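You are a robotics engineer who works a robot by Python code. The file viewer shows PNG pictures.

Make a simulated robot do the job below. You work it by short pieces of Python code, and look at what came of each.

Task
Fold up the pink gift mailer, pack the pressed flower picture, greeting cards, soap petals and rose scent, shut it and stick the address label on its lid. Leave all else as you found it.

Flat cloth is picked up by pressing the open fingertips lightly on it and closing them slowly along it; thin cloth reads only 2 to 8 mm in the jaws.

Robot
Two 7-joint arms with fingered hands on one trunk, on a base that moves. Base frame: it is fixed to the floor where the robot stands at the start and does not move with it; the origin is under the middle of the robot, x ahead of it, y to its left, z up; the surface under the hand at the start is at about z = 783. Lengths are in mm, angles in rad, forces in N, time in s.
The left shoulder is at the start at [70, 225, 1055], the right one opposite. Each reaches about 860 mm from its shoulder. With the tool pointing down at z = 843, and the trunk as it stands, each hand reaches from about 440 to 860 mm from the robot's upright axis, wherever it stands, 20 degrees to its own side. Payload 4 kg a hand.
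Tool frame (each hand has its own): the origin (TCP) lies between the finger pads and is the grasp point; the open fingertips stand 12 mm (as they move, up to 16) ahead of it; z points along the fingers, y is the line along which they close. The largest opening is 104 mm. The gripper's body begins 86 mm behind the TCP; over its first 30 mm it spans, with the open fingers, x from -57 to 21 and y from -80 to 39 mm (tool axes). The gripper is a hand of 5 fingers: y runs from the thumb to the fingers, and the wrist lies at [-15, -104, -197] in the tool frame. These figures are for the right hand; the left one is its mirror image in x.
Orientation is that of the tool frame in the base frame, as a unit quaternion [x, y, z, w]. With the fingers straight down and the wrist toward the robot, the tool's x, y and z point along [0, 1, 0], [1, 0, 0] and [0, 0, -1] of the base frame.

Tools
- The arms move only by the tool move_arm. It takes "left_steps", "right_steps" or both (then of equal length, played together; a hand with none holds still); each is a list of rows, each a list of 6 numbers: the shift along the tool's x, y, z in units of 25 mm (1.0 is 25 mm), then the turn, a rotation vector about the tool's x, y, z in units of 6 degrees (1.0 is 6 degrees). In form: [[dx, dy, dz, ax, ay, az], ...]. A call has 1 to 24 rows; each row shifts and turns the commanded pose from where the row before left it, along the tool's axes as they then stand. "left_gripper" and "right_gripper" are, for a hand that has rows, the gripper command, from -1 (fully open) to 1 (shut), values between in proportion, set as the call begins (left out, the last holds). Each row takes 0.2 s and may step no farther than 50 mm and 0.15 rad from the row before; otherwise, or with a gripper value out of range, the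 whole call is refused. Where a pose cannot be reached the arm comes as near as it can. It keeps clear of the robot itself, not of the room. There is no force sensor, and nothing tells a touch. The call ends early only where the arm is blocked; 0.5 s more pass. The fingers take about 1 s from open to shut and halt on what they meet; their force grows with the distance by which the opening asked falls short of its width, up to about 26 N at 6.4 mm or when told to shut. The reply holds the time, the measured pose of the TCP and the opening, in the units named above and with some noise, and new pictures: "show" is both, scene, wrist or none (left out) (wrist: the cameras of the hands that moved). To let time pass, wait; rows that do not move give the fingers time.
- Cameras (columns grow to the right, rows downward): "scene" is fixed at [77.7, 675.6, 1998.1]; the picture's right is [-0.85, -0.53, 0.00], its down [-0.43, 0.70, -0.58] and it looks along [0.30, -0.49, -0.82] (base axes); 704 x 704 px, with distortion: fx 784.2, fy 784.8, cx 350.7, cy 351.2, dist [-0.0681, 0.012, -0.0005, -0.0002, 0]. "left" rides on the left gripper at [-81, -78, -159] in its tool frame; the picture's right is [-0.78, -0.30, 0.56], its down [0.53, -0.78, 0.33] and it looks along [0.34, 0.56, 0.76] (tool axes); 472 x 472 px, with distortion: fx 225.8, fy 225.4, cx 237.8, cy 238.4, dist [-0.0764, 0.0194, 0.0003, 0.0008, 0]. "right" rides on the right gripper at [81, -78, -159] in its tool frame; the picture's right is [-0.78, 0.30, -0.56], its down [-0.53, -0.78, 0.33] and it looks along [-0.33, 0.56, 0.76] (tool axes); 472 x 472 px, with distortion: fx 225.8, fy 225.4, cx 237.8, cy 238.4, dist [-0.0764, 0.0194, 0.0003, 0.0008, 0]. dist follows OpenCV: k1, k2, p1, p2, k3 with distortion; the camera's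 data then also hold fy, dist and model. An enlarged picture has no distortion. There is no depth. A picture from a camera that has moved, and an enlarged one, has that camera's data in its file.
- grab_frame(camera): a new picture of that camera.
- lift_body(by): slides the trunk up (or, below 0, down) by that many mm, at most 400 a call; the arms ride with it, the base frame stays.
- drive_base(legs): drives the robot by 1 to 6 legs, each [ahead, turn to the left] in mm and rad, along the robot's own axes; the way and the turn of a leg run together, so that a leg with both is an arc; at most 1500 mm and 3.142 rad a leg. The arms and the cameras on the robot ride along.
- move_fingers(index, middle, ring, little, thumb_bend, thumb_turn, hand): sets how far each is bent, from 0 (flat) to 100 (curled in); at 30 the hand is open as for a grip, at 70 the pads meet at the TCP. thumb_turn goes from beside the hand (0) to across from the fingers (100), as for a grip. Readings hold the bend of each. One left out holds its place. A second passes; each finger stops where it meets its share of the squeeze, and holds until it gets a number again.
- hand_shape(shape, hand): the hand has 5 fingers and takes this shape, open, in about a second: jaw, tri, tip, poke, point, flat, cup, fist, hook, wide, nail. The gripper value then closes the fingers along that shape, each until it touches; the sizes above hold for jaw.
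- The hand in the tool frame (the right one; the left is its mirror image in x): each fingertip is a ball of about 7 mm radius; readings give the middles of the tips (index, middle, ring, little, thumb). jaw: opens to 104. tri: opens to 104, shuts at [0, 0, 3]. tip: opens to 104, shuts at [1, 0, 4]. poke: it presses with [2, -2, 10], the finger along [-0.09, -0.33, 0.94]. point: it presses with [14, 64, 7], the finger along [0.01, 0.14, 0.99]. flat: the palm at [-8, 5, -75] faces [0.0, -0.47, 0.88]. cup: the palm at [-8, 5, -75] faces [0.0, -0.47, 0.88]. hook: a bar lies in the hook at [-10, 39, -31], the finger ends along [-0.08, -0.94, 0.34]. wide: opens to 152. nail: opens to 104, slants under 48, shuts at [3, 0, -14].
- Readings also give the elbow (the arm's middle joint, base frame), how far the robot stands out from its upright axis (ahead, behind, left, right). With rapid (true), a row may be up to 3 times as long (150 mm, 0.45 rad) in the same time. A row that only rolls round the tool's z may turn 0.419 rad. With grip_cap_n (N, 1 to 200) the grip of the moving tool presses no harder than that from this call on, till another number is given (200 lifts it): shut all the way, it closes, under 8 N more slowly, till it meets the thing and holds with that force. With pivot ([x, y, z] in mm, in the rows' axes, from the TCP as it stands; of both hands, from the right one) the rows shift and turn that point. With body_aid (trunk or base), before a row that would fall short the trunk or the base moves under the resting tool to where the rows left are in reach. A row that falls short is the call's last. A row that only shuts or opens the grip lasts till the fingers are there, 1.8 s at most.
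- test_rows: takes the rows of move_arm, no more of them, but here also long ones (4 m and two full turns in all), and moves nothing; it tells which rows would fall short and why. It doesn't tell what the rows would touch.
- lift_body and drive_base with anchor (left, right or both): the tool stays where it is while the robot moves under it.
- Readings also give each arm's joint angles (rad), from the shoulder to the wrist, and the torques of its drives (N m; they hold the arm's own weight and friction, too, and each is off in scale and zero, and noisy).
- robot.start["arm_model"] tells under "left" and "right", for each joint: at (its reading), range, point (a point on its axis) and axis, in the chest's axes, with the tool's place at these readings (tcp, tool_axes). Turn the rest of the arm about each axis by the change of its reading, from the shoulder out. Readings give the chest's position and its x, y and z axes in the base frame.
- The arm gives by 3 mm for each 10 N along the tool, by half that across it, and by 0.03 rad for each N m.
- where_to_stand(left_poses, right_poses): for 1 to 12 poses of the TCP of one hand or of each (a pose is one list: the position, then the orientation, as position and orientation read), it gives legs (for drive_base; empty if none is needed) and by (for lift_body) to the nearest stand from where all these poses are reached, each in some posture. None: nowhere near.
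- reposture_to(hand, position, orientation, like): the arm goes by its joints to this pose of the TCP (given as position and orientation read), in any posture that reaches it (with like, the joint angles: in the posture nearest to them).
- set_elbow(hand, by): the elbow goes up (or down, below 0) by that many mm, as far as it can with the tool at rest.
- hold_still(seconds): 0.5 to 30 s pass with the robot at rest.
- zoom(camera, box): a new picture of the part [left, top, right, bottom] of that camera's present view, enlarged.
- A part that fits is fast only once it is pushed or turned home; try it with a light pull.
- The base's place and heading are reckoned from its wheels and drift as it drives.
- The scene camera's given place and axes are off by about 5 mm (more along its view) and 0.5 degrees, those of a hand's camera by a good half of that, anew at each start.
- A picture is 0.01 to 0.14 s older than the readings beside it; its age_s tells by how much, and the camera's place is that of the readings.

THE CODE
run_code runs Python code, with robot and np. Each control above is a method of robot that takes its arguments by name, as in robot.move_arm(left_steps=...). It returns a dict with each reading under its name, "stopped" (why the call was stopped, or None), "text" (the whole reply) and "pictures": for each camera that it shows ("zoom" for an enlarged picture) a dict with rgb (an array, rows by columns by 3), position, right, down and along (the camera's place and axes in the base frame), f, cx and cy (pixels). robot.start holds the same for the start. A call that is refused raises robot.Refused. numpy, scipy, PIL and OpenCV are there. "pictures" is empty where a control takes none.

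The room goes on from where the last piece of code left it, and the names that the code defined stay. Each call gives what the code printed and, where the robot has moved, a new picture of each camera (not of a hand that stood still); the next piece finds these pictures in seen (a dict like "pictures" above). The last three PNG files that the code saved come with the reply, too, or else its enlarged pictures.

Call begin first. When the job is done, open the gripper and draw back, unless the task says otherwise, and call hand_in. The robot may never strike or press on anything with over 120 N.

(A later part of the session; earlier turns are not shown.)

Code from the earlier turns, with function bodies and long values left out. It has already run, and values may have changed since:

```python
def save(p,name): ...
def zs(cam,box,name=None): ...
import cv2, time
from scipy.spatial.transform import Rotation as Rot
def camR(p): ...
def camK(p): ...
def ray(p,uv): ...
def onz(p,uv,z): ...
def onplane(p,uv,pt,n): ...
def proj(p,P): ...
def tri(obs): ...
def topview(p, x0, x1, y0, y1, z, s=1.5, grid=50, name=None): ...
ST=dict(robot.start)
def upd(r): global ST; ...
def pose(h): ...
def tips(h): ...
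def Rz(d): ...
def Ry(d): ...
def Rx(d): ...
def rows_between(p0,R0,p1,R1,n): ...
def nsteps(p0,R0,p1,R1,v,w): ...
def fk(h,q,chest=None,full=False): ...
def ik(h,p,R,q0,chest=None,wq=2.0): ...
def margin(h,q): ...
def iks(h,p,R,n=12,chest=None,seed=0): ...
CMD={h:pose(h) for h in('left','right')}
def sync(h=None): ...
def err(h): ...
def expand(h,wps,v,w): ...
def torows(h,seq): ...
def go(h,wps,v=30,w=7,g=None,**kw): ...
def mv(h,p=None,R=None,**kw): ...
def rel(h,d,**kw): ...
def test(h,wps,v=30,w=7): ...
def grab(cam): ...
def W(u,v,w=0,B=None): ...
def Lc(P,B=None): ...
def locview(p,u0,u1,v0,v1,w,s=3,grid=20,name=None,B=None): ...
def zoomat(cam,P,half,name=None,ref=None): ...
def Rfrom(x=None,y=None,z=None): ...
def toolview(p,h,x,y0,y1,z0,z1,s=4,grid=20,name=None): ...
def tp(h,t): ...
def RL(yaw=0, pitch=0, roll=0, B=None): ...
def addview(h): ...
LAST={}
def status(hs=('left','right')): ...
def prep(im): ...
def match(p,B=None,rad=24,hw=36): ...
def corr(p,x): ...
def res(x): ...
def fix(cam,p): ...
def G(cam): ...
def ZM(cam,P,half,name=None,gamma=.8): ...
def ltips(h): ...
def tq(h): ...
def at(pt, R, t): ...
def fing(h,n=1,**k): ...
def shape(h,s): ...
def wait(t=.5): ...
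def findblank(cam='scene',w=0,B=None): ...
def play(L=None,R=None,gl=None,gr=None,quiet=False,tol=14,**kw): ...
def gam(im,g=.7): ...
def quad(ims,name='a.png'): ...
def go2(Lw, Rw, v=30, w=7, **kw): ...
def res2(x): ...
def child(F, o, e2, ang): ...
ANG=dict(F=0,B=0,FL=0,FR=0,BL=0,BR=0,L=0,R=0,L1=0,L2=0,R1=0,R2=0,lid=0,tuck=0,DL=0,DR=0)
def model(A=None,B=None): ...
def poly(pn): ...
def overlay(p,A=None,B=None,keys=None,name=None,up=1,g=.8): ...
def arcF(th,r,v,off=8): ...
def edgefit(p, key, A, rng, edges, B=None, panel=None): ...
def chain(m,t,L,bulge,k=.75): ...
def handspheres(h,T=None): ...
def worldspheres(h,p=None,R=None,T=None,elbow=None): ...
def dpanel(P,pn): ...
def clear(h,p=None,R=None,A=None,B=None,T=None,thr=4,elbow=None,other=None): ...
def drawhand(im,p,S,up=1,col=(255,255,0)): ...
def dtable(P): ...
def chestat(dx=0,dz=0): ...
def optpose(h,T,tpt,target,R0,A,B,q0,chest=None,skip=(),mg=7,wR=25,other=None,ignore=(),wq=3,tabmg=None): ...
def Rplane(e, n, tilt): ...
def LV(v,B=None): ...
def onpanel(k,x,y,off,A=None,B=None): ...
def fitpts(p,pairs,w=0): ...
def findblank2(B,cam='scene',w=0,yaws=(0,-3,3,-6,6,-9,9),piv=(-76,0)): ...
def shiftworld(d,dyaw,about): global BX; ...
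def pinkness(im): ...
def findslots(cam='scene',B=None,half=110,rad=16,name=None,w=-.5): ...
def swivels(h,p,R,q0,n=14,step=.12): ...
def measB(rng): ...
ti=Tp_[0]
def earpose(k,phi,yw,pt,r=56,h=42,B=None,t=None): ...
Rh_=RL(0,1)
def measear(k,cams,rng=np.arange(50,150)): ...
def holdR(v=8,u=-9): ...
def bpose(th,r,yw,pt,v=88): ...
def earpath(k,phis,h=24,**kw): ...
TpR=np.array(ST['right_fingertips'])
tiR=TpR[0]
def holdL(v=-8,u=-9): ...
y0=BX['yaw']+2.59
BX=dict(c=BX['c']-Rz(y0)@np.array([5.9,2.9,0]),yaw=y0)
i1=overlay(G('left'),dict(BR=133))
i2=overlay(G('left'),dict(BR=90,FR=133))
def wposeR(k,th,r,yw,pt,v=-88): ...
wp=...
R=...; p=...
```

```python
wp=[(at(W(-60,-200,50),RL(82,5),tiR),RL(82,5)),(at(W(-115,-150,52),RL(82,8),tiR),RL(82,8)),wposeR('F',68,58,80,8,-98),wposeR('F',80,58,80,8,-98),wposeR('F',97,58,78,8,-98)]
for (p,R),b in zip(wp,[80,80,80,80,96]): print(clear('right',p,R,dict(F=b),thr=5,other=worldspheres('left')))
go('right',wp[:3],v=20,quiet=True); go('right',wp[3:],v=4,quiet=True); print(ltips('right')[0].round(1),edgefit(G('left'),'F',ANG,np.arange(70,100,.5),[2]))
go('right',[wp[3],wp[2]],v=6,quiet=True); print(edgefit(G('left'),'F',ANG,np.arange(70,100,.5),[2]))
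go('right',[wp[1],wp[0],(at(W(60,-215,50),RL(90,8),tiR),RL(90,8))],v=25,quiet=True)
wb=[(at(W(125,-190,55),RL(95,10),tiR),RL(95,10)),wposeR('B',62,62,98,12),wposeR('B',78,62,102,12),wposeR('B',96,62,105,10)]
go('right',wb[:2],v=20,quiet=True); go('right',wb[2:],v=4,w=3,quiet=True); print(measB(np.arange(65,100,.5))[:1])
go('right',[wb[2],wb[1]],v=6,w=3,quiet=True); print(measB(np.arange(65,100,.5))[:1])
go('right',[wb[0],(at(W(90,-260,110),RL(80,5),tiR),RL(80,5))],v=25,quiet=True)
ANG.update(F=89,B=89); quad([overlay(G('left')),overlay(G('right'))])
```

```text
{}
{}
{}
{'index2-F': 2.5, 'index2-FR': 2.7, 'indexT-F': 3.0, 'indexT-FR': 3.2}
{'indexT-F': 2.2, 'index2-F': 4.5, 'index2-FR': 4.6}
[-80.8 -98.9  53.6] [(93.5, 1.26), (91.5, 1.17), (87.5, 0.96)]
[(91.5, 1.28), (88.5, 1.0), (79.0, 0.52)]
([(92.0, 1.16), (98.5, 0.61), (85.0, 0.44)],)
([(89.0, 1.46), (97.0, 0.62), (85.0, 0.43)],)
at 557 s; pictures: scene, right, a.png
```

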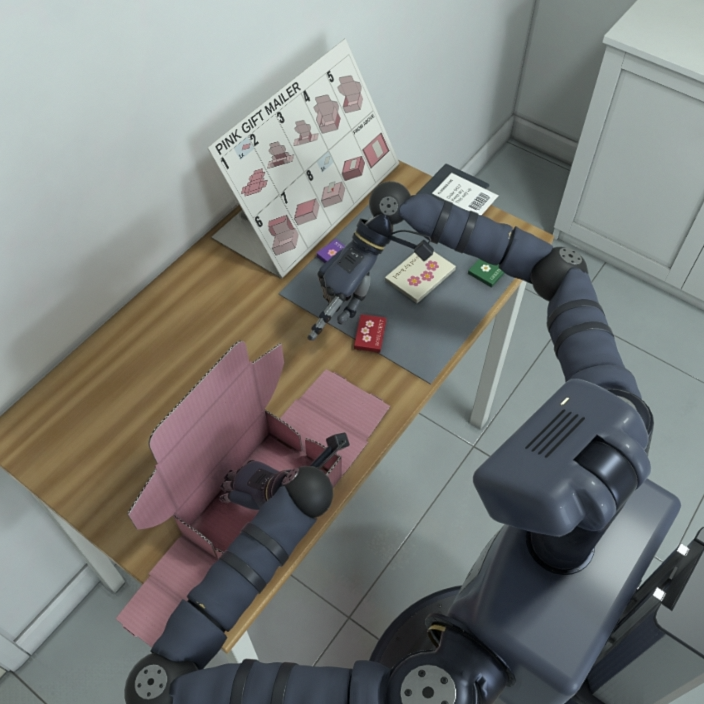

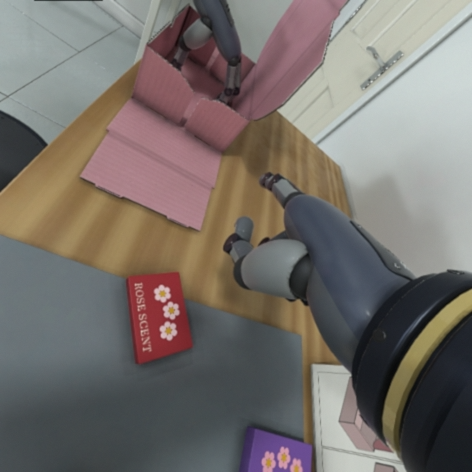

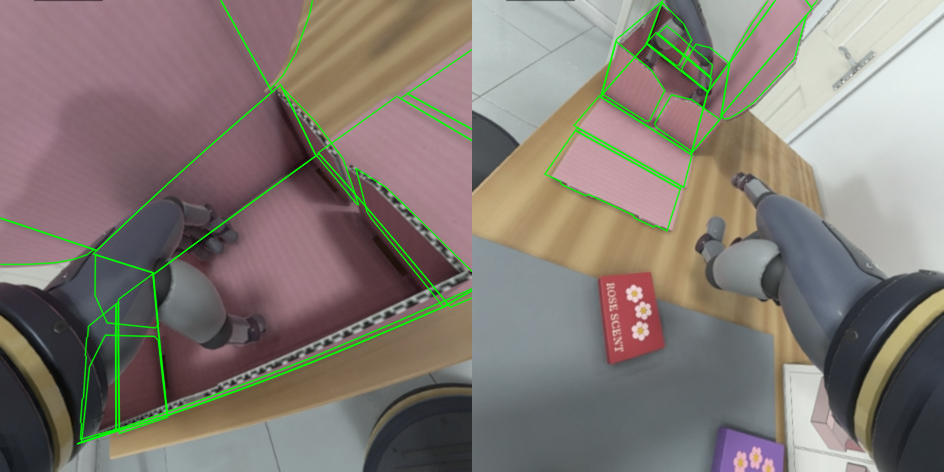

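```python
ANG.update(F=90,B=89,BL=92)
go('left',[(W(-11,-8,20),Rh_),(W(-13,-8,135),Rh_),(W(-25,130,160),RL(-15,0)),(W(-30,330,140),RL(-70,5))],v=25,quiet=True)
shape('right','jaw'); shape('left','flat'); fing('right',2,index=40,middle=40,ring=42,little=35,thumb_bend=45)
TfL=np.array(ST['left_fingertips']); tm=TfL[1]; print(TfL)
go('right',[(W(-20,-200,150),RL(35,0))],v=25,quiet=True)
def findslots2(cam='scene',B=None,half=110,rad=10,w=-.5):
    B=B or BX; p=ZM(cam,W(0,0,0,B),half) if half else G(cam); I=locview(p,-90,90,-150,150,w,s=3,grid=0,B=B)
    g=np.log(I.astype(np.float32)+5); f=(g[...,2]*1.0-g[...,1]*.3).astype(np.float32)
    t=np.ones((132,39),np.float32); t[18:114,12:27]=0; t=cv2.GaussianBlur(t,(0,0),1.2); out=[]
    for u,v in[(40.7,111.8),(-40.7,111.8),(40.7,-111.8),(-40.7,-111.8)]:
        r=int((90-u)*3); c=int((150-v)*3); k=rad*3; r0=max(0,r-66-k); c0=max(0,c-19-k)
        m=cv2.matchTemplate(f[r0:r+66+k,c0:c+20+k],t,cv2.TM_CCOEFF_NORMED); _,mx,_,(x,y)=cv2.minMaxLoc(m)
        out.append(((u,v),round(mx,2),round(90-(r0+y+66)/3-u,1),round(150-(c0+x+19.5)/3-v,1)))
    return out
for c,hf in(('scene',110),('right',0),('left',0)): print(c,findslots2(c,half=hf))
go('right',[(W(-15,-70,150),RL(10,0))],v=25,quiet=True)
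holdR(v=-14)
def spose(th,r,pt,u=0,sd='L',t=None,off=-8,yw=90,A=None):
    sg=1 if sd=='L' else -1; R=RL(-sg*yw,pt); return at(onpanel(sd,sg*u,r,off,{sd:th}),R,tm if t is None else t),R
S1=[(-3,106,43),(8,104,43),(20,95,40),(35,80,33),(50,70,25),(70,66,15),(90,64,8)]
q=np.array(ST['left_joint angles'])
for x in S1:
    p,R=spose(*x); q,e=ik('left',p,R,q); print(x[0],round(e,1),q.round(2),clear('left',p,R,dict(L=max(0,x[0])),thr=5,other=worldspheres('right')))
```

```text
[[-11.2  96.4 -24.2]
 [ 11.3 106.2 -19. ]
 [ 30.7  97.2 -24.6]
 [ 54.8  73.8 -33.5]
 [-40.9  55.9 -47.1]]
scene [((40.7, 111.8), 0.7, -8.7, 7.7), ((-40.7, 111.8), 0.74, 1.7, 8.0), ((40.7, -111.8), 0.93, 3.0, 1.6), ((-40.7, -111.8), 0.82, 6.7, 0.6)]
right [((40.7, 111.8), 0.88, -1.4, 3.0), ((-40.7, 111.8), 0.62, -2.3, 0.4), ((40.7, -111.8), 0.79, 10.3, -4.7), ((-40.7, -111.8), 0.73, 0.4, -5.0)]
left [((40.7, 111.8), 0.72, 2.3, 3.7), ((-40.7, 111.8), 0.75, -7.3, 3.4), ((40.7, -111.8), 0.59, 5.6, -2.7), ((-40.7, -111.8), 0.55, 7.4, -0.0)]
hold [[51.2, -8.7, 8.7], [-45.5, -11.7, 9.5]]
-3 0.1 [ 0.66  1.01 -0.94  0.86  2.67 -1.69 -2.02] {'middle1-L2': 0.9, 'middleT-table': 0.9, 'middle2-L2': 1.4, 'middleT-L2': 2.0, 'ring1-L2': 2.4, 'ring2-L2': 2.9, 'ringT-L2': 3.8}
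8 0.0 [ 0.66  1.05 -0.93  0.94  2.69 -1.66 -1.98] {'middle2-L2': -1.3, 'middleT-L2': -0.8, 'ring2-L2': 1.7, 'middle1-L2': 1.9, 'ringT-L2': 2.2, 'middleT-table': 2.9, 'ring1-L2': 4.4, 'indexT-L2': 4.5}
20 0.0 [ 0.67  1.13 -0.92  1.09  2.67 -1.58 -1.91] {'middleT-L2': 0.2, 'middle2-L2': 1.8}
35 0.0 [ 0.71  1.21 -0.93  1.28  2.59 -1.45 -1.79] {'middleT-L1': 0.2, 'middleT-L': 0.4, 'middleT-L2': 1.1, 'middle2-L2': 4.4}
50 0.0 [ 0.78  1.26 -0.93  1.43  2.47 -1.37 -1.64] {'middleT-L': 0.2, 'middleT-L1': 2.7}
70 0.0 [ 0.9   1.29 -0.94  1.58  2.29 -1.34 -1.41] {'middleT-L': 0.2}
90 0.0 [ 0.98  1.26 -0.95  1.68  2.14 -1.35 -1.23] {'middleT-L': 0.2, 'middleT-FL': 4.7}
at 574 s; pictures: scene, right, left, 754_zoom.png
```

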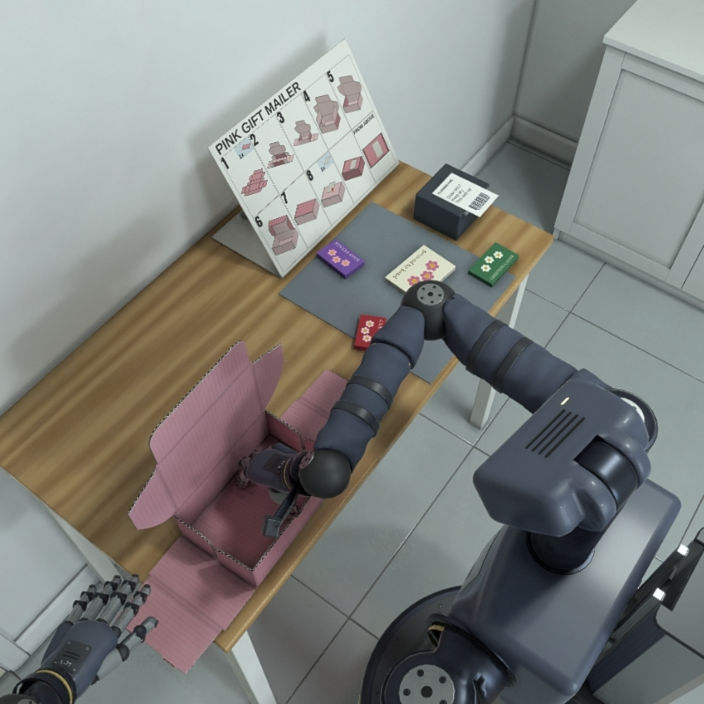

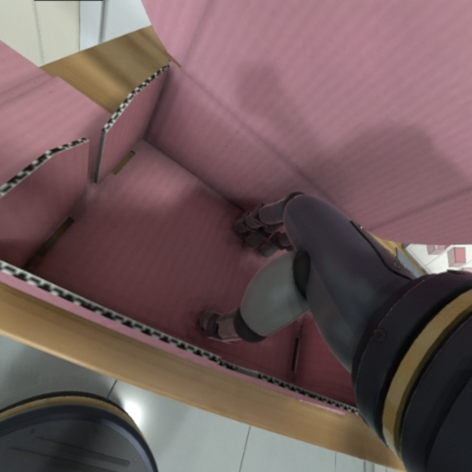

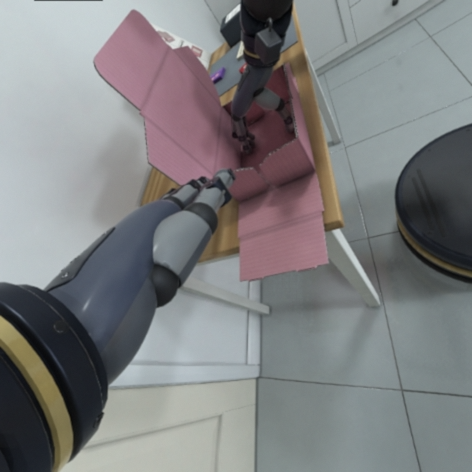

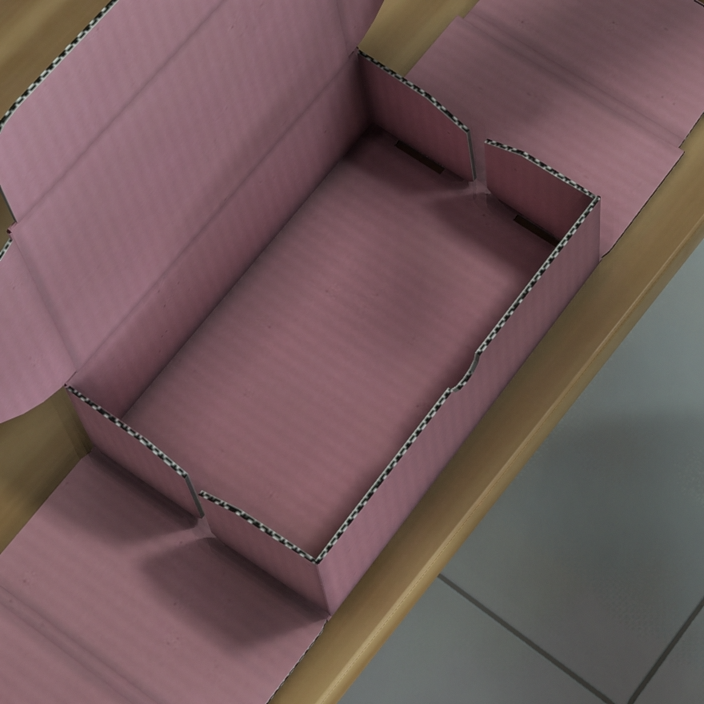

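```python
p0,R0=spose(-4,114,43)
go('left',[(at(W(0,310,110),RL(-85,25),tm),RL(-85,25)),(at(W(0,310,-18),R0,tm),R0),(p0,R0)],v=20)
go('left',[spose(*x) for x in [(8,108,43),(20,96,40),(35,80,33)]],v=7,w=3,quiet=True); print(ltips('left')[1].round(1),ltips('right')[0].round(1))
i1=overlay(G('right'),dict(L=35))
go('left',[spose(*x) for x in [(50,70,25),(70,66,15),(82,65,11)]],v=7,w=3,quiet=True); print(ltips('left')[1].round(1),ltips('right')[0].round(1))
i2=overlay(G('right'),dict(L=80)); quad([i1,i2])
```

```text
left hand would fall short: row 14 (row 14: joint 5, 6 at its end (1 is at the shoulder); short by 18.0 mm and 0.035 rad; another posture of the arm reaches the last pose; with body_aid the robot looks for a place from which the rows are in reach)
left fingertips at the last pose, as now bent (base frame): [[478.0, 533.0, 762.0], [499.0, 521.0, 765.0], [521.0, 530.0, 763.0], [545.0, 553.0, 756.0], [451.0, 580.0, 751.0]]
Traceback (most recent call last):
  File "code84", line 3, in <module>
    go('left',[(at(W(0,310,110),RL(-85,25),tm),RL(-85,25)),(at(W(0,310,-18),R0,tm),R0),(p0,R0)],v=20)
    ~~^^^^^^^^^^^^^^^^^^^^^^^^^^^^^^^^^^^^^^^^^^^^^^^^^^^^^^^^^^^^^^^^^^^^^^^^^^^^^^^^^^^^^^^^^^^^^^^
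  File "code7", line 76, in go
    return play(L=s,gl=g,**kw) if h=='left' else play(R=s,gr=g,**kw)
           ~~~~^^^^^^^^^^^^^^^
  File "code30", line 11, in play
    if 'fall short' in tt: print(tt); raise RuntimeError('rows out of reach; nothing moved in this chunk')
                                      ^^^^^^^^^^^^^^^^^^^^^^^^^^^^^^^^^^^^^^^^^^^^^^^^^^^^^^^^^^^^^^^^^^^^
RuntimeError: rows out of reach; nothing moved in this chunk
at 574 s; pictures: scene
```

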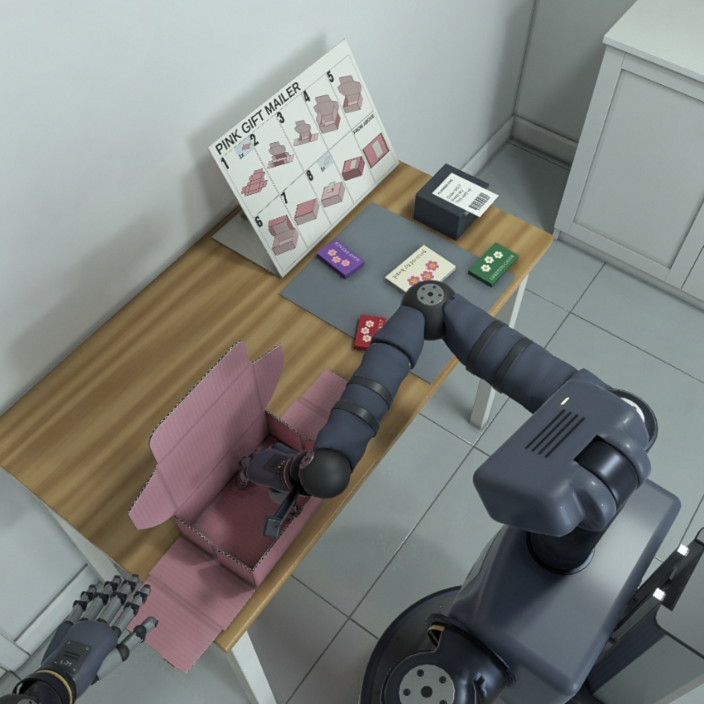

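```python
p0,R0=spose(-4,116,42,yw=70,u=-8)
print(clear('left',p0,R0,thr=6))
go('left',[(at(W(-10,312,110),RL(-68,25),tm),RL(-68,25)),(at(W(-15,312,-18),RL(-66,42),tm),RL(-66,42)),(p0,R0)],v=20)
go('left',[spose(th,r,pt,yw=yw,u=-8) for th,r,pt,yw in [(8,110,42,72),(20,96,40,76),(35,80,33,80)]],v=7,w=3,quiet=True); print(ltips('left')[1].round(1),ltips('right')[0].round(1))
i1=overlay(G('right'),dict(L=35))
go('left',[spose(th,r,pt,yw=82,u=-8) for th,r,pt in [(50,70,25),(70,66,15),(82,65,11)]],v=7,w=3,quiet=True); print(ltips('left')[1].round(1),ltips('right')[0].round(1))
i2=overlay(G('right'),dict(L=80)); quad([i1,i2])
```

```text
{'middle1-L2': 2.6, 'middle2-L2': 3.1, 'middleT-L2': 4.2, 'ring2-L2': 4.9, 'ringT-L2': 5.8}
STOPPED/OFF None
left loc [-46.2 312.1 -99.1] err [-3.8 20.   3. ] [ 3.1 -0.   3.1] open 0.0 q [ 2.29  1.73 -2.58  1.6   2.88 -1.14 -1.79] marg -0.02 elb [106. 792. 862.]
Traceback (most recent call last):
  File "code85", line 4, in <module>
    go('left',[(at(W(-10,312,110),RL(-68,25),tm),RL(-68,25)),(at(W(-15,312,-18),RL(-66,42),tm),RL(-66,42)),(p0,R0)],v=20)
    ~~^^^^^^^^^^^^^^^^^^^^^^^^^^^^^^^^^^^^^^^^^^^^^^^^^^^^^^^^^^^^^^^^^^^^^^^^^^^^^^^^^^^^^^^^^^^^^^^^^^^^^^^^^^^^^^^^^^^
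  File "code7", line 76, in go
    return play(L=s,gl=g,**kw) if h=='left' else play(R=s,gr=g,**kw)
           ~~~~^^^^^^^^^^^^^^^
  File "code30", line 23, in play
    raise RuntimeError('move not completed')
RuntimeError: move not completed
at 580 s; pictures: scene, left
```

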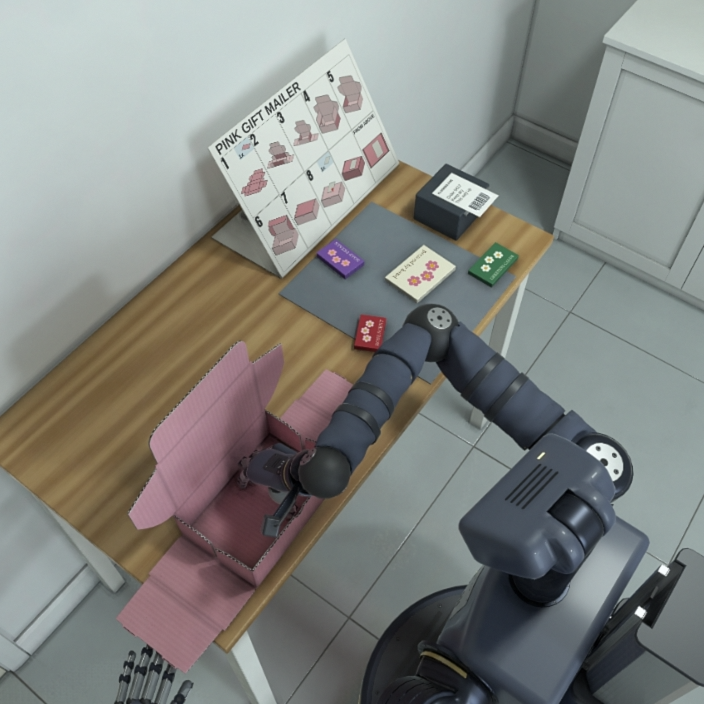

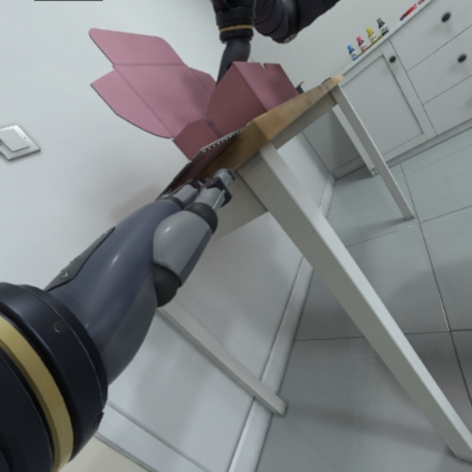

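```python
print(LAST['r']['text'][-900:]); print(ltips('left').round(1)); status(); print(ltips('right')[[0,4]].round(1))
p,R=pose('left')
for i,q,el in swivels('left',p,R,ST['left_joint angles'],n=8,step=.35): print(i,q.round(2),Lc(el).round(0),margin('left',q).min().round(2))
```

```text
-1.138, -1.794]
left_joint torques: [4.38, -9.15, 7.01, 0.96, 1.1, -0.74, -0.11]
left_elbow: [106.0, 792.4, 862.4]
right_position: [478.9, 276.6, 794.0]
right_orientation: [0.731, 0.682, 0.007, 0.0]
right_opening: 81.2
right_shape: fingers
right_bend: [33.0, 39.0, 42.0, 35.0, 45.0, 99.0]
right_fingertips: [[5.0, 55.1, 4.6], [-11.4, 47.7, 3.9], [-28.7, 44.0, 0.2], [-42.5, 53.3, -17.2], [1.1, -40.5, 3.3]]
right_joint angles: [1.765, 0.157, -1.477, 1.859, 1.134, -1.686, 1.634]
right_joint torques: [9.49, 0.66, 1.9, -1.29, 0.38, -0.87, -0.36]
right_elbow: [368.8, -44.6, 965.7]
left joints allow a turn about the tool's z of: [1.745, -4.014]
trunk travel left (down, up): [-519.0, 421.0]
robot x, y, heading: [4.3, 247.0, -0.095]
stands out: [544.0, 270.0, 641.0, 314.0]
chest position: [1.8, 251.0, 901.0]
chest axes: [[0.9955, -0.0944, 0.0017], [0.0944, 0.9955, -0.0005], [-0.0016, 0.0007, 1.0]]
[[-35.7 252.  -20.5]
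 [ -9.5 251.1 -17.2]
 [  4.3 268.4 -18.2]
 [ 16.4 300.7 -23.3]
 [-79.6 282.9 -28. ]]
left loc [-46.2 312.1 -99.1] err [0. 0. 0.] [0. 0. 0.] open 0.0 q [ 2.29  1.73 -2.58  1.6   2.88 -1.14 -1.79] marg -0.02 elb [106. 792. 862.]
right loc [ -4.3 -12.4  12. ] err [4.8 1.3 8. ] [ 0.6  0.4 -0.5] open 81.2 q [ 1.76  0.16 -1.48  1.86  1.13 -1.69  1.63] marg 0.32 elb [369. -45. 966.]
[[ 50.9  -7.9   8. ]
 [-44.8 -10.9   8.3]]
at 580 s; pictures: none, as the robot has not moved
```

```python
path=[(at(W(-9,246,5),RL(-66,38),tm),RL(-66,38))]+[spose(th,r,pt,yw=yw,u=-8) for th,r,pt,yw in [(15,112,35,66),(28,92,31,68),(40,78,26,70),(55,70,20,72),(70,66,14,76),(82,65,10,78)]]
q=np.array(ST['left_joint angles'])
for (p,R),th in zip(path,[6,15,28,40,55,70,82]):
    q,e=ik('left',p,R,q); print(q.round(2),round(e,1),clear('left',p,R,dict(L=th),thr=3))
print(test('left',path))
```

```text
[ 2.26  1.78 -2.44  1.68  2.78 -1.12 -1.64] 0.0 {'middle2-L2': -4.3, 'middleT-L2': -3.8, 'ring2-L2': -1.7, 'ringT-L2': -1.2, 'middle1-L2': -1.1, 'indexT-L2': 2.4, 'index2-L2': 2.6}
[ 2.25  1.79 -2.34  1.76  2.67 -1.09 -1.49] 0.0 {'middle2-L2': -2.1, 'middleT-L2': -1.6, 'middle1-L2': 0.1, 'indexT-L2': 2.3, 'ring2-L2': 2.5}
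[ 2.25  1.75 -2.27  1.82  2.58 -1.08 -1.35] 0.0 {'middleT-L2': 0.2, 'middle2-L2': 0.8, 'indexT-L2': 2.1}
[ 2.27  1.7  -2.22  1.86  2.5  -1.1  -1.23] 0.0 {'middleT-L': 0.2, 'middleT-L1': 0.2, 'middleT-L2': 1.3, 'indexT-L1': 2.1, 'indexT-L': 2.2, 'indexT-L2': 2.9}
[ 2.29  1.63 -2.18  1.88  2.42 -1.14 -1.09] 0.0 {'middleT-L': 0.2, 'indexT-L': 2.5, 'middleT-L1': 2.5}
[ 2.32  1.52 -2.16  1.86  2.4  -1.21 -1.04] 0.0 {'middleT-L': 0.2}
[ 2.34  1.44 -2.15  1.86  2.38 -1.24 -1.  ] 0.0 {'middleT-L': 0.2}
every row is in reach
left fingertips at the last pose, as now bent (base frame): [[457.0, 422.0, 853.0], [480.0, 413.0, 850.0], [500.0, 425.0, 853.0], [521.0, 451.0, 860.0], [423.0, 463.0, 867.0]]
at 580 s; pictures: scene
```

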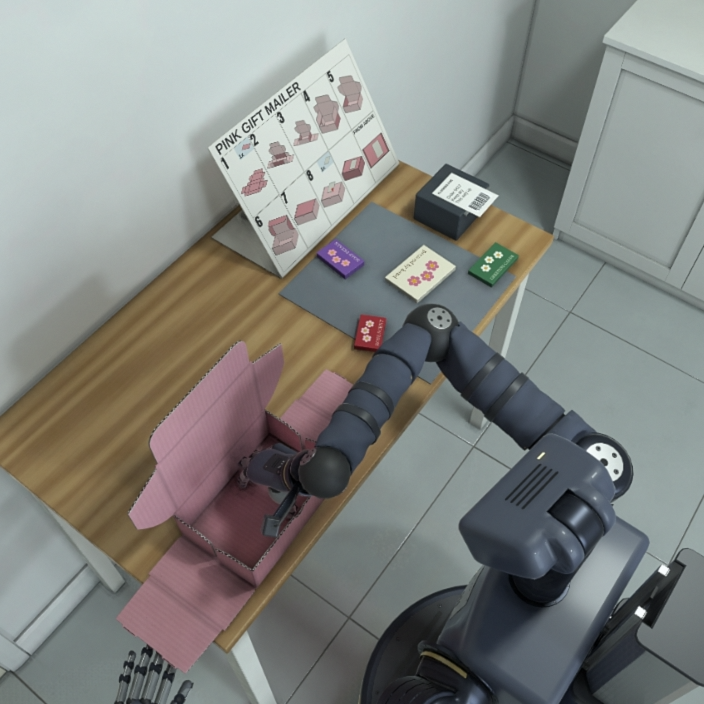

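```python
go('left',path[:1],v=6,w=3); print(ltips('left')[1].round(1),ST['chest position'])
go('left',path[1:4],v=7,w=3); print(ltips('left')[1].round(1),ltips('right')[0].round(1))
i1=overlay(G('right'),dict(L=40))
go('left',path[4:],v=7,w=3); print(ltips('left')[1].round(1),ltips('right')[0].round(1),ST['chest position'])
i2=overlay(G('right'),dict(L=80)); quad([i1,i2])
```

```text
STOPPED/OFF None
left loc [-42.6 289.3 -78.8] err [  4.9 -18.1  -3.4] [-3.1 -0.5 -2.7] open 0.0 q [ 2.37  1.75 -2.48  1.69  2.81 -1.15 -1.58] marg 0.05 elb [104. 797. 817.]
Traceback (most recent call last):
  File "code88", line 2, in <module>
    go('left',path[:1],v=6,w=3); print(ltips('left')[1].round(1),ST['chest position'])
    ~~^^^^^^^^^^^^^^^^^^^^^^^^^
  File "code7", line 76, in go
    return play(L=s,gl=g,**kw) if h=='left' else play(R=s,gr=g,**kw)
           ~~~~^^^^^^^^^^^^^^^
  File "code30", line 23, in play
    raise RuntimeError('move not completed')
RuntimeError: move not completed
at 583 s; pictures: scene, left
```

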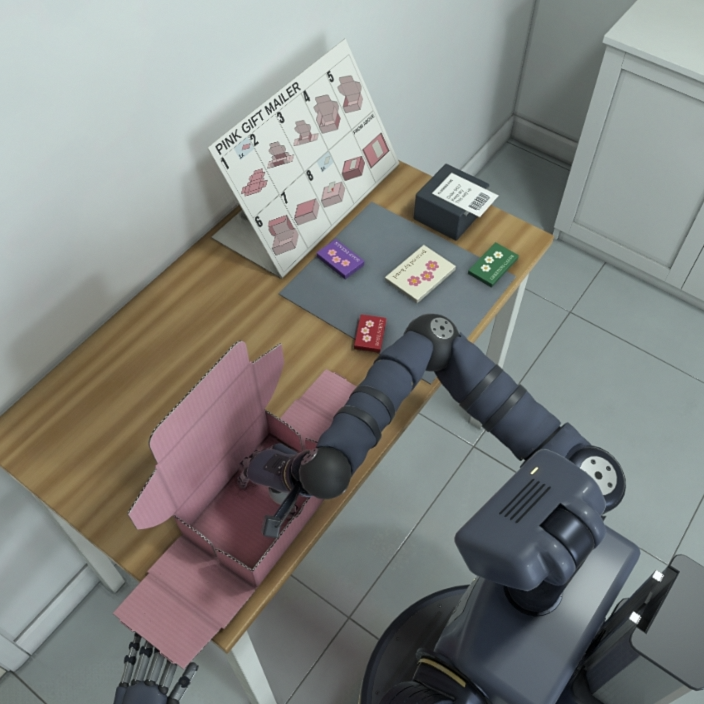

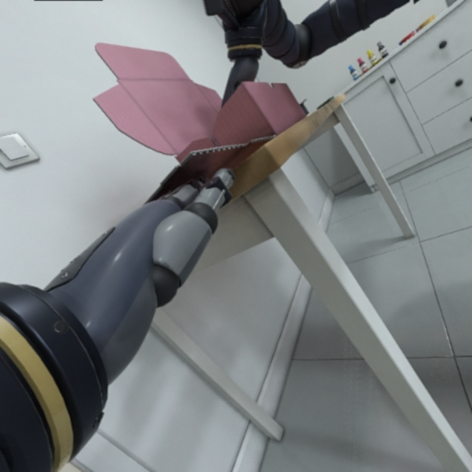

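```python
print(ltips('left')[1].round(1),ST['chest position'])
go('left',path[1:4],v=7,w=3); print(ltips('left')[1].round(1),ltips('right')[0].round(1),ST['chest position'])
i1=overlay(G('right'),dict(L=40))
r=upd(robot.lift_body(by=1040-ST['chest position'][2],anchor='both')); print(r['stopped'],r['chest position']); status()
i2=overlay(G('right'),dict(L=40)); quad([i1,i2])
```

```text
[ -8.2 230.7   5.8] [0.7, 250.0, 861.1]
left loc [-48.  262.3 -19. ] err [0.4 0.6 1.4] [-0.7  0.3 -0. ] open 0.0 q [ 2.33  1.68 -2.16  1.85  2.5  -1.17 -1.12] marg 0.36 elb [120. 795. 838.]
[ -8.  184.3  48.5] [50.6 -8.2  8.2] [0.7, 250.2, 861.0]
None [0.3, 250.9, 1040.1]
left loc [-49.3 263.  -19.9] err [-0.8  1.4  0.5] [-0.7  0.2  0. ] open 0.0 q [ 2.1   1.56 -2.58  1.74  2.83 -0.88 -1.8 ] marg -0.01 elb [ 146.  792. 1032.]
right loc [ -4.3 -11.6  12.5] err [4.9 2.1 8.5] [ 0.5  0.4 -0.6] open 80.2 q [ 1.55  0.15 -1.7   1.88  0.86 -1.55  1.77] marg 0.45 elb [ 375.  -42. 1030.]
at 589 s; pictures: scene, left, a.png
```

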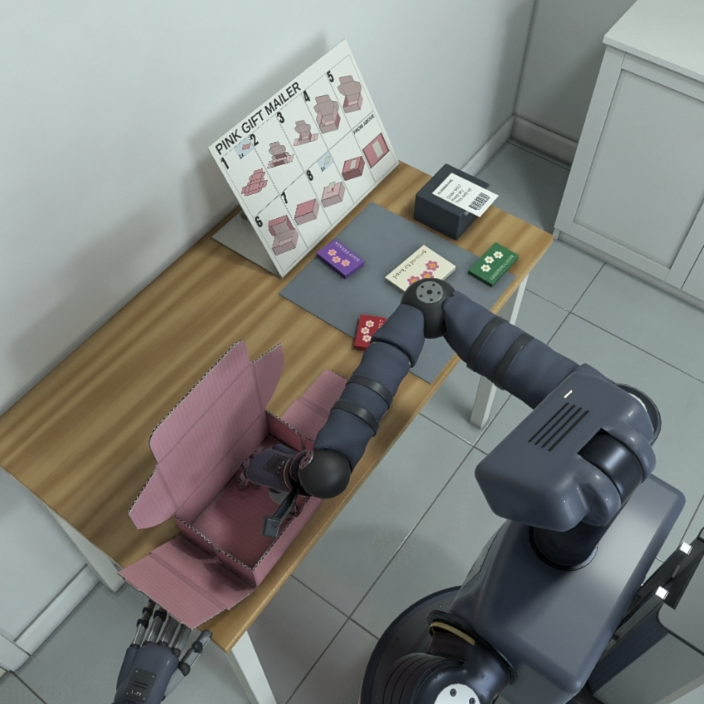

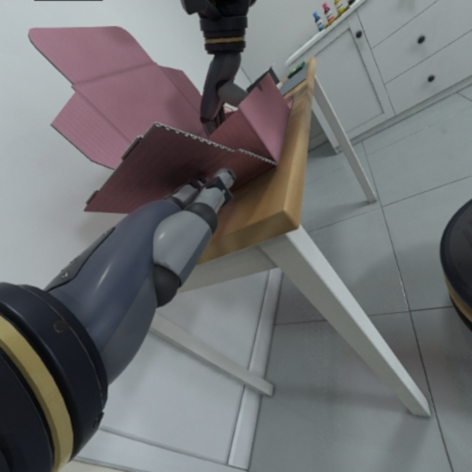

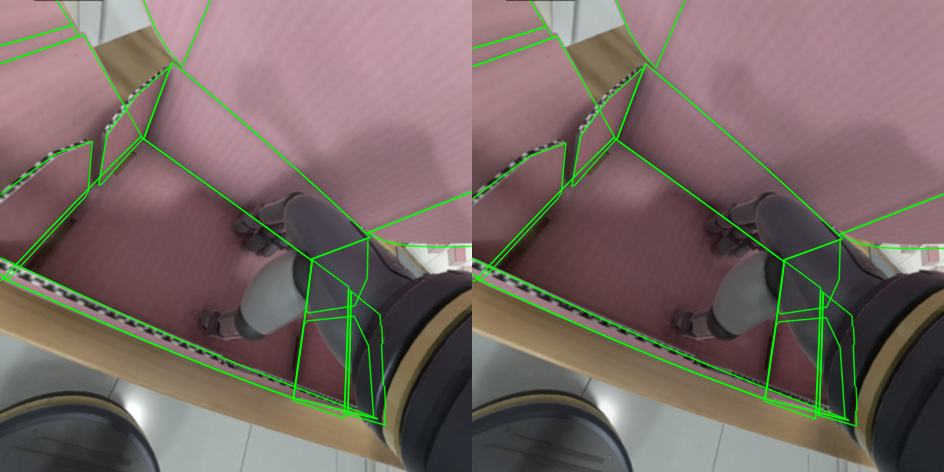

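```python
r=upd(robot.set_elbow(hand='left',by=-220)); print(r['stopped']); status(['left']); print(ST['chest position'])
go('left',path[4:],v=7,w=3); print(ltips('left')[1].round(1),ltips('right')[0].round(1),ST['chest position'])
i1=overlay(G('right'),dict(L=80)); i2=overlay(ZM('scene',W(0,110,80),90),dict(L=80)); quad([i1,i2])
```

```text
None
left loc [-48.5 262.2 -21. ] err [-0.1  0.6 -0.6] [ 0.   0.5 -0.3] open 0.0 q [ 2.11  1.56 -2.57  1.75  2.8  -0.88 -1.78] marg -0.01 elb [ 145.  795. 1031.]
[0.8, 250.0, 1037.8]
left loc [-39.4 233.1  25.1] err [ 0.8  0.6 -0.2] [ 0.2  0.3 -0.1] open 0.0 q [ 2.14  1.45 -2.33  1.87  2.37 -0.98 -1.26] marg 0.24 elb [ 176.  788. 1046.]
[ -9.1 135.3  61.4] [51.3 -7.4  8.4] [1.4, 250.2, 1026.8]
at 594 s; pictures: scene, left, a.png
```

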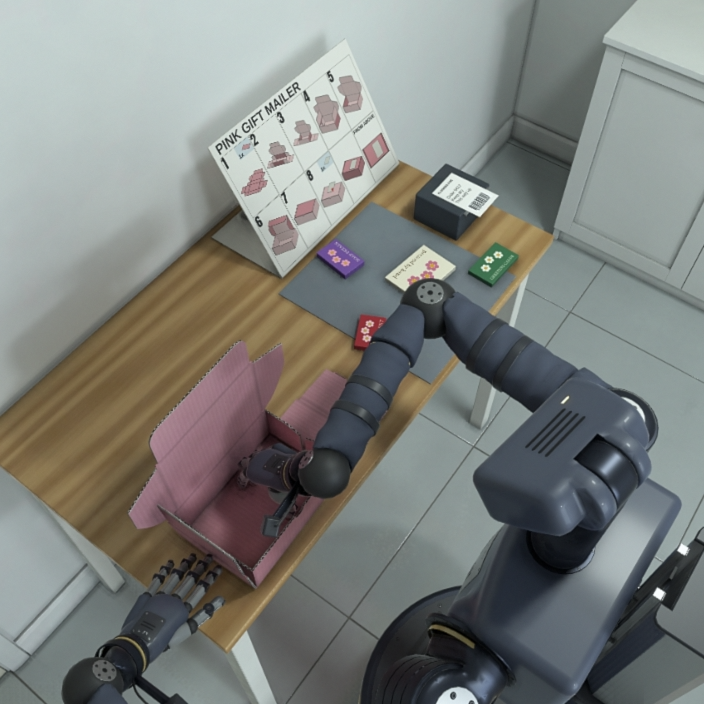

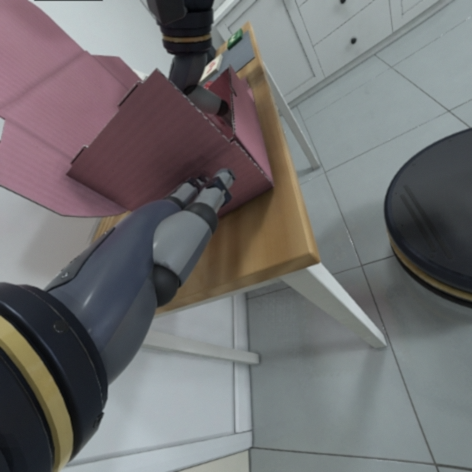

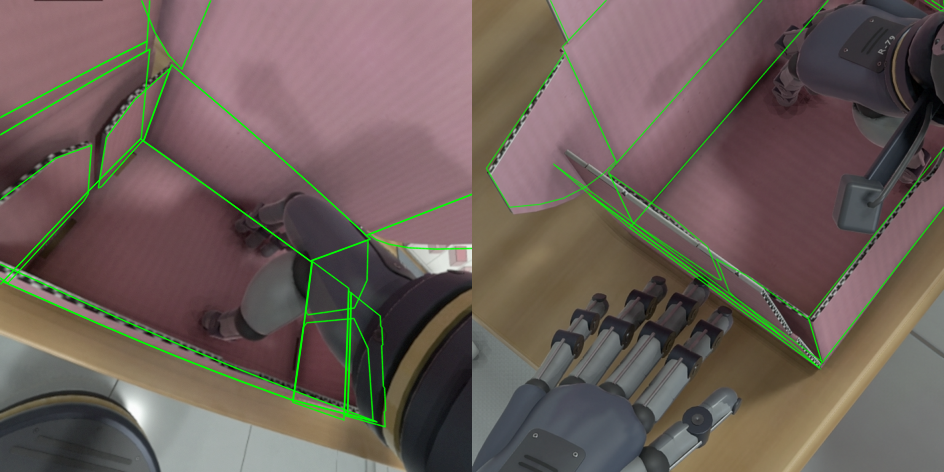

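```python
go('left',[spose(92,64,8,yw=80,u=-8)],v=4,w=3,quiet=True); print(ltips('left')[1].round(1)); wait(1)
i1=overlay(G('right'),dict(L=90))
go('left',[spose(70,66,10,yw=78,u=-8),spose(45,70,12,yw=76,u=-8),(at(W(-12,240,70),RL(-75,10),tm),RL(-75,10)),(at(W(-12,250,130),RL(-75,5),tm),RL(-75,5))],v=14,quiet=True)
r=upd(robot.set_elbow(hand='left',by=-200)); status(['left'])
shape('left','jaw'); fing('left',2,thumb_bend=70); TC=np.array(ST['left_fingertips']); print(TC)
p=G('left'); e=edgefit(p,'L',ANG,np.arange(40,80),[3,1]); print(e)
e2=edgefit(p,'L1',{**ANG,'L':e[0][0]},np.arange(-5,25),[1,6,11],panel='L2'); print(e2)
quad([i1,overlay(p,dict(L=e[0][0],L1=e2[0][0]))])
```

```text
[ -8.3 126.9  66.1]
left loc [-48.3 347.7 101.5] err [ 1.5 -0.1 -0.3] [-0.1  0.3  0.1] open 0.0 q [ 2.21  1.57 -2.06  1.65  2.26 -1.44 -1.18] marg 0.5 elb [ 144.  794. 1024.]
[[ -5.3  53.7   3.8]
 [ 11.1  58.4   4.1]
 [ 26.7  59.4  -0.4]
 [ 42.8  57.2 -20.2]
 [ -5.9  -8.6   3.7]]
[(45.0, 0.82), (55.0, 0.81), (61.0, 0.73)]
[(1.0, 0.37), (4.0, 0.35), (18.0, 0.33)]
at 605 s; pictures: scene, left, a.png
```

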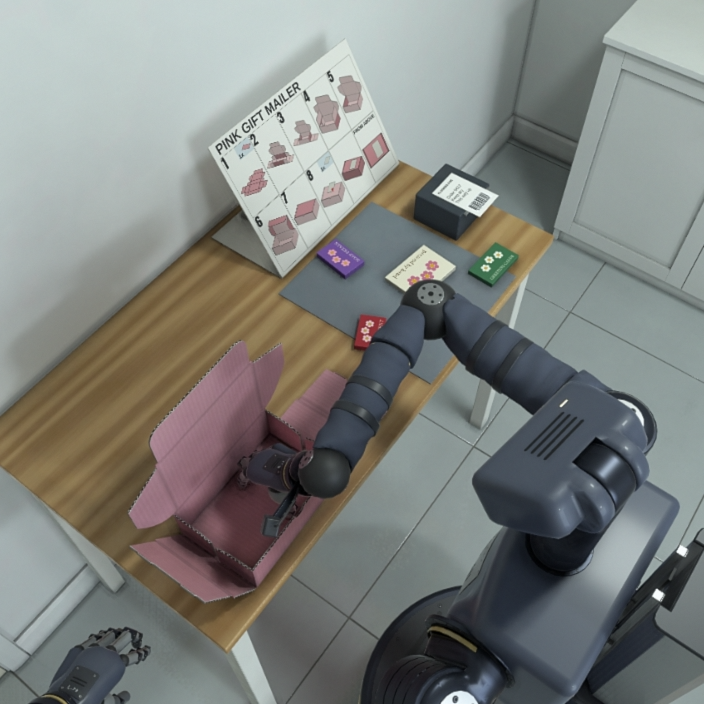

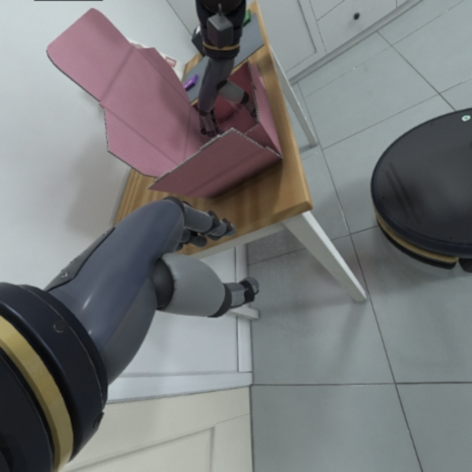

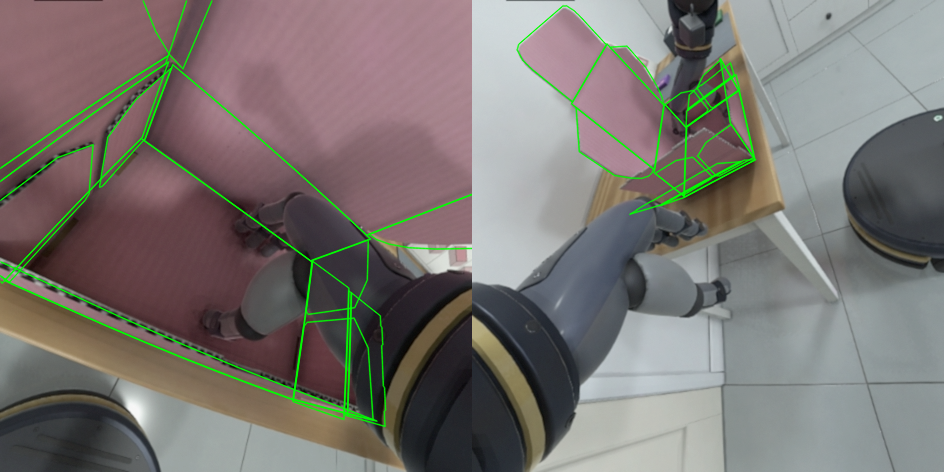

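```python
fing('left',2,index=30,thumb_bend=66); TC=np.array(ST['left_fingertips']); print(TC)
def sideA(sd,th,psi): return {sd:th,sd+'1':psi/2,sd+'2':psi/2}
def rollpose(sd,th,psi,r,pt,T,u=-4,yw=90):
    sg=1 if sd=='L' else -1; R=RL(-sg*yw,pt); t=T[1].copy(); t[0]=T[:2,0].mean()
    return at(onpanel(sd+'2',sg*u,r,-8,sideA(sd,th,psi)),R,t),R
RP=[(48,8,50,40),(58,10,50,40),(75,16,52,38),(90,25,54,36),(90,50,54,34),(90,70,53,32),(90,90,52,28)]
q=np.array(ST['left_joint angles']); q2=np.array([1.0,1.2,-.95,1.7,2.1,-1.35,-1.2])
for x in RP:
    p,R=rollpose('L',*x,TC); q,e=ik('left',p,R,q); q2,e2=ik('left',p,R,q2)
    print(x,q.round(2),q2.round(2),round(e,1),Lc(p+R@TC[4]).round(0),clear('left',p,R,sideA('L',max(x[0],55),x[1]),thr=4,other=worldspheres('right')))
for psi in(20,40,60,80,100,130): print(psi,clear('right',A=sideA('L',90,psi),thr=12))
```

```text
[[ -6.   54.6   3.7]
 [ 11.1  58.4   4.1]
 [ 26.7  59.4  -0.4]
 [ 42.8  57.2 -20.2]
 [ -6.5 -15.2   4.7]]
(48, 8, 50, 40) [ 1.08  1.31 -1.22  1.36  2.83 -1.47 -1.7 ] [ 0.76  1.25 -0.78  1.36  2.69 -1.51 -1.6 ] 0.1 [-13. 265.  51.] {}
(58, 10, 50, 40) [ 1.1   1.32 -1.21  1.44  2.83 -1.41 -1.65] [ 0.78  1.26 -0.78  1.44  2.69 -1.45 -1.54] 0.0 [-13. 245.  66.] {'middle2-L2': -2.5, 'middleT-L2': -2.0, 'ringT-L2': 0.6, 'ring2-L2': 3.0, 'indexT-L2': 3.9}
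(75, 16, 52, 38) [ 1.15  1.31 -1.2   1.57  2.77 -1.29 -1.53] [ 0.83  1.25 -0.78  1.57  2.64 -1.34 -1.42] 0.0 [-13. 204.  87.] {'middleT-L2': 0.2, 'ringT-L2': 2.3, 'indexT-L2': 3.4}
(90, 25, 54, 36) [ 1.19  1.27 -1.21  1.68  2.71 -1.17 -1.43] [ 0.88  1.21 -0.8   1.68  2.56 -1.23 -1.32] 0.0 [-13. 161.  92.] {'middleT-L2': 0.2, 'indexT-L2': 2.4, 'ringT-L2': 3.7}
(90, 50, 54, 34) [ 1.2   1.24 -1.23  1.72  2.65 -1.11 -1.39] [ 0.89  1.18 -0.83  1.72  2.49 -1.18 -1.27] 0.0 [-13. 141.  82.] {'middleT-L2': 0.2, 'indexT-L2': 1.0}
(90, 70, 53, 32) [ 1.2   1.22 -1.25  1.74  2.6  -1.07 -1.37] [ 0.9   1.16 -0.86  1.74  2.44 -1.15 -1.25] 0.0 [-13. 130.  68.] {'indexT-L2': -0.2, 'middleT-L2': 0.2, 'thumbT-L': 3.8}
(90, 90, 52, 28) [ 1.22  1.21 -1.28  1.76  2.51 -1.05 -1.32] [ 0.92  1.15 -0.89  1.76  2.36 -1.14 -1.2 ] 0.0 [-13. 127.  54.] {'indexT-L2': -1.2, 'middleT-L2': 0.2, 'thumbT-L': 0.7, 'thumbT-FL': 4.0}
20 {'indexT-base': -0.4, 'middleT-base': -0.1, 'thumbT-base': 0.8, 'indexT-table': 1.2, 'middleT-table': 1.5, 'thumbT-table': 2.4, 'ringT-base': 3.7, 'ringT-table': 5.3, 'middle2-B': 10.4, 'middle1-B': 10.6, 'middleT-B': 10.9}
40 {'indexT-base': -0.4, 'middleT-base': -0.1, 'thumbT-base': 0.8, 'indexT-table': 1.2, 'middleT-table': 1.5, 'thumbT-table': 2.4, 'ringT-base': 3.7, 'ringT-table': 5.3, 'middle2-B': 10.4, 'middle1-B': 10.6, 'middleT-B': 10.9}
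60 {'indexT-base': -0.4, 'middleT-base': -0.1, 'thumbT-base': 0.8, 'indexT-table': 1.2, 'middleT-table': 1.5, 'thumbT-table': 2.4, 'ringT-base': 3.7, 'ringT-table': 5.3, 'middle2-B': 10.4, 'middle1-B': 10.6, 'middleT-B': 10.9}
80 {'indexT-base': -0.4, 'middleT-base': -0.1, 'thumbT-base': 0.8, 'indexT-table': 1.2, 'middleT-table': 1.5, 'thumbT-table': 2.4, 'ringT-base': 3.7, 'ringT-table': 5.3, 'middle2-B': 10.4, 'middle1-B': 10.6, 'middleT-B': 10.9}
100 {'indexT-base': -0.4, 'middleT-base': -0.1, 'thumbT-base': 0.8, 'indexT-table': 1.2, 'middleT-table': 1.5, 'thumbT-table': 2.4, 'ringT-base': 3.7, 'ringT-table': 5.3, 'middle2-B': 10.4, 'middle1-B': 10.6, 'middleT-B': 10.9}
130 {'indexT-base': -0.4, 'middleT-base': -0.1, 'thumbT-base': 0.8, 'indexT-table': 1.2, 'middleT-table': 1.5, 'thumbT-table': 2.4, 'ringT-base': 3.7, 'ringT-table': 5.3, 'middle2-B': 10.4, 'middle1-B': 10.6, 'middleT-B': 10.9}
at 608 s; pictures: scene, left
```

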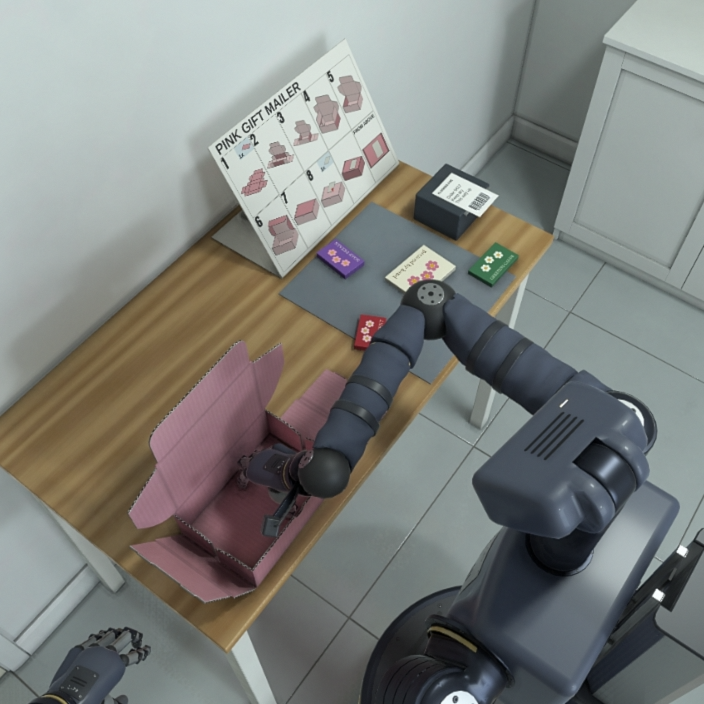

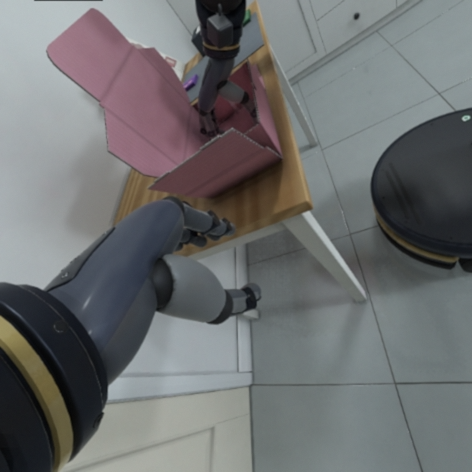

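```python
R=RL(-75,15); p=W(-30,440,170)
mv('left',p,R,quiet=True)
q,e=ik('left',p,R,[.9,1.25,-.85,1.4,2.2,-1.5,-1.3]); print(q,e)
r=upd(robot.set_elbow(hand='left',by=-150)); status(['left'])
if ST['left_joint angles'][0]>1.4:
    r=upd(robot.reposture_to(hand='left',position=list(p),orientation=list(Rot.from_matrix(R).as_quat()),like=list(q))); print(r['stopped']); CMD['left']=(p,R)
status(); print(ST['chest position'])
```

```text
[ 1.152  1.398 -0.696  1.106  2.245 -1.86  -1.314] 0.024279311542777
left loc [-28.  441.1 167.4] err [ 2.1  1.  -2.6] [-0.2  0.2 -0. ] open 55.2 q [ 2.17  1.43 -1.98  1.1   2.48 -1.74 -1.44] marg 0.26 elb [ 177.  783. 1049.]
None
left loc [-29.5 439.6 169.8] err [ 0.5 -0.4 -0.2] [ 0.3 -0.3  0. ] open 56.1 q [ 2.17  1.44 -1.96  1.11  2.47 -1.74 -1.43] marg 0.26 elb [ 180.  783. 1050.]
right loc [ -4.5 -11.4  11. ] err [4.7 2.3 7. ] [ 0.4  0.3 -0.5] open 80.8 q [ 1.59  0.15 -1.69  1.89  0.9  -1.56  1.76] marg 0.44 elb [ 376.  -43. 1025.]
[0.2, 250.0, 1021.0]
at 614 s; pictures: scene, left
```

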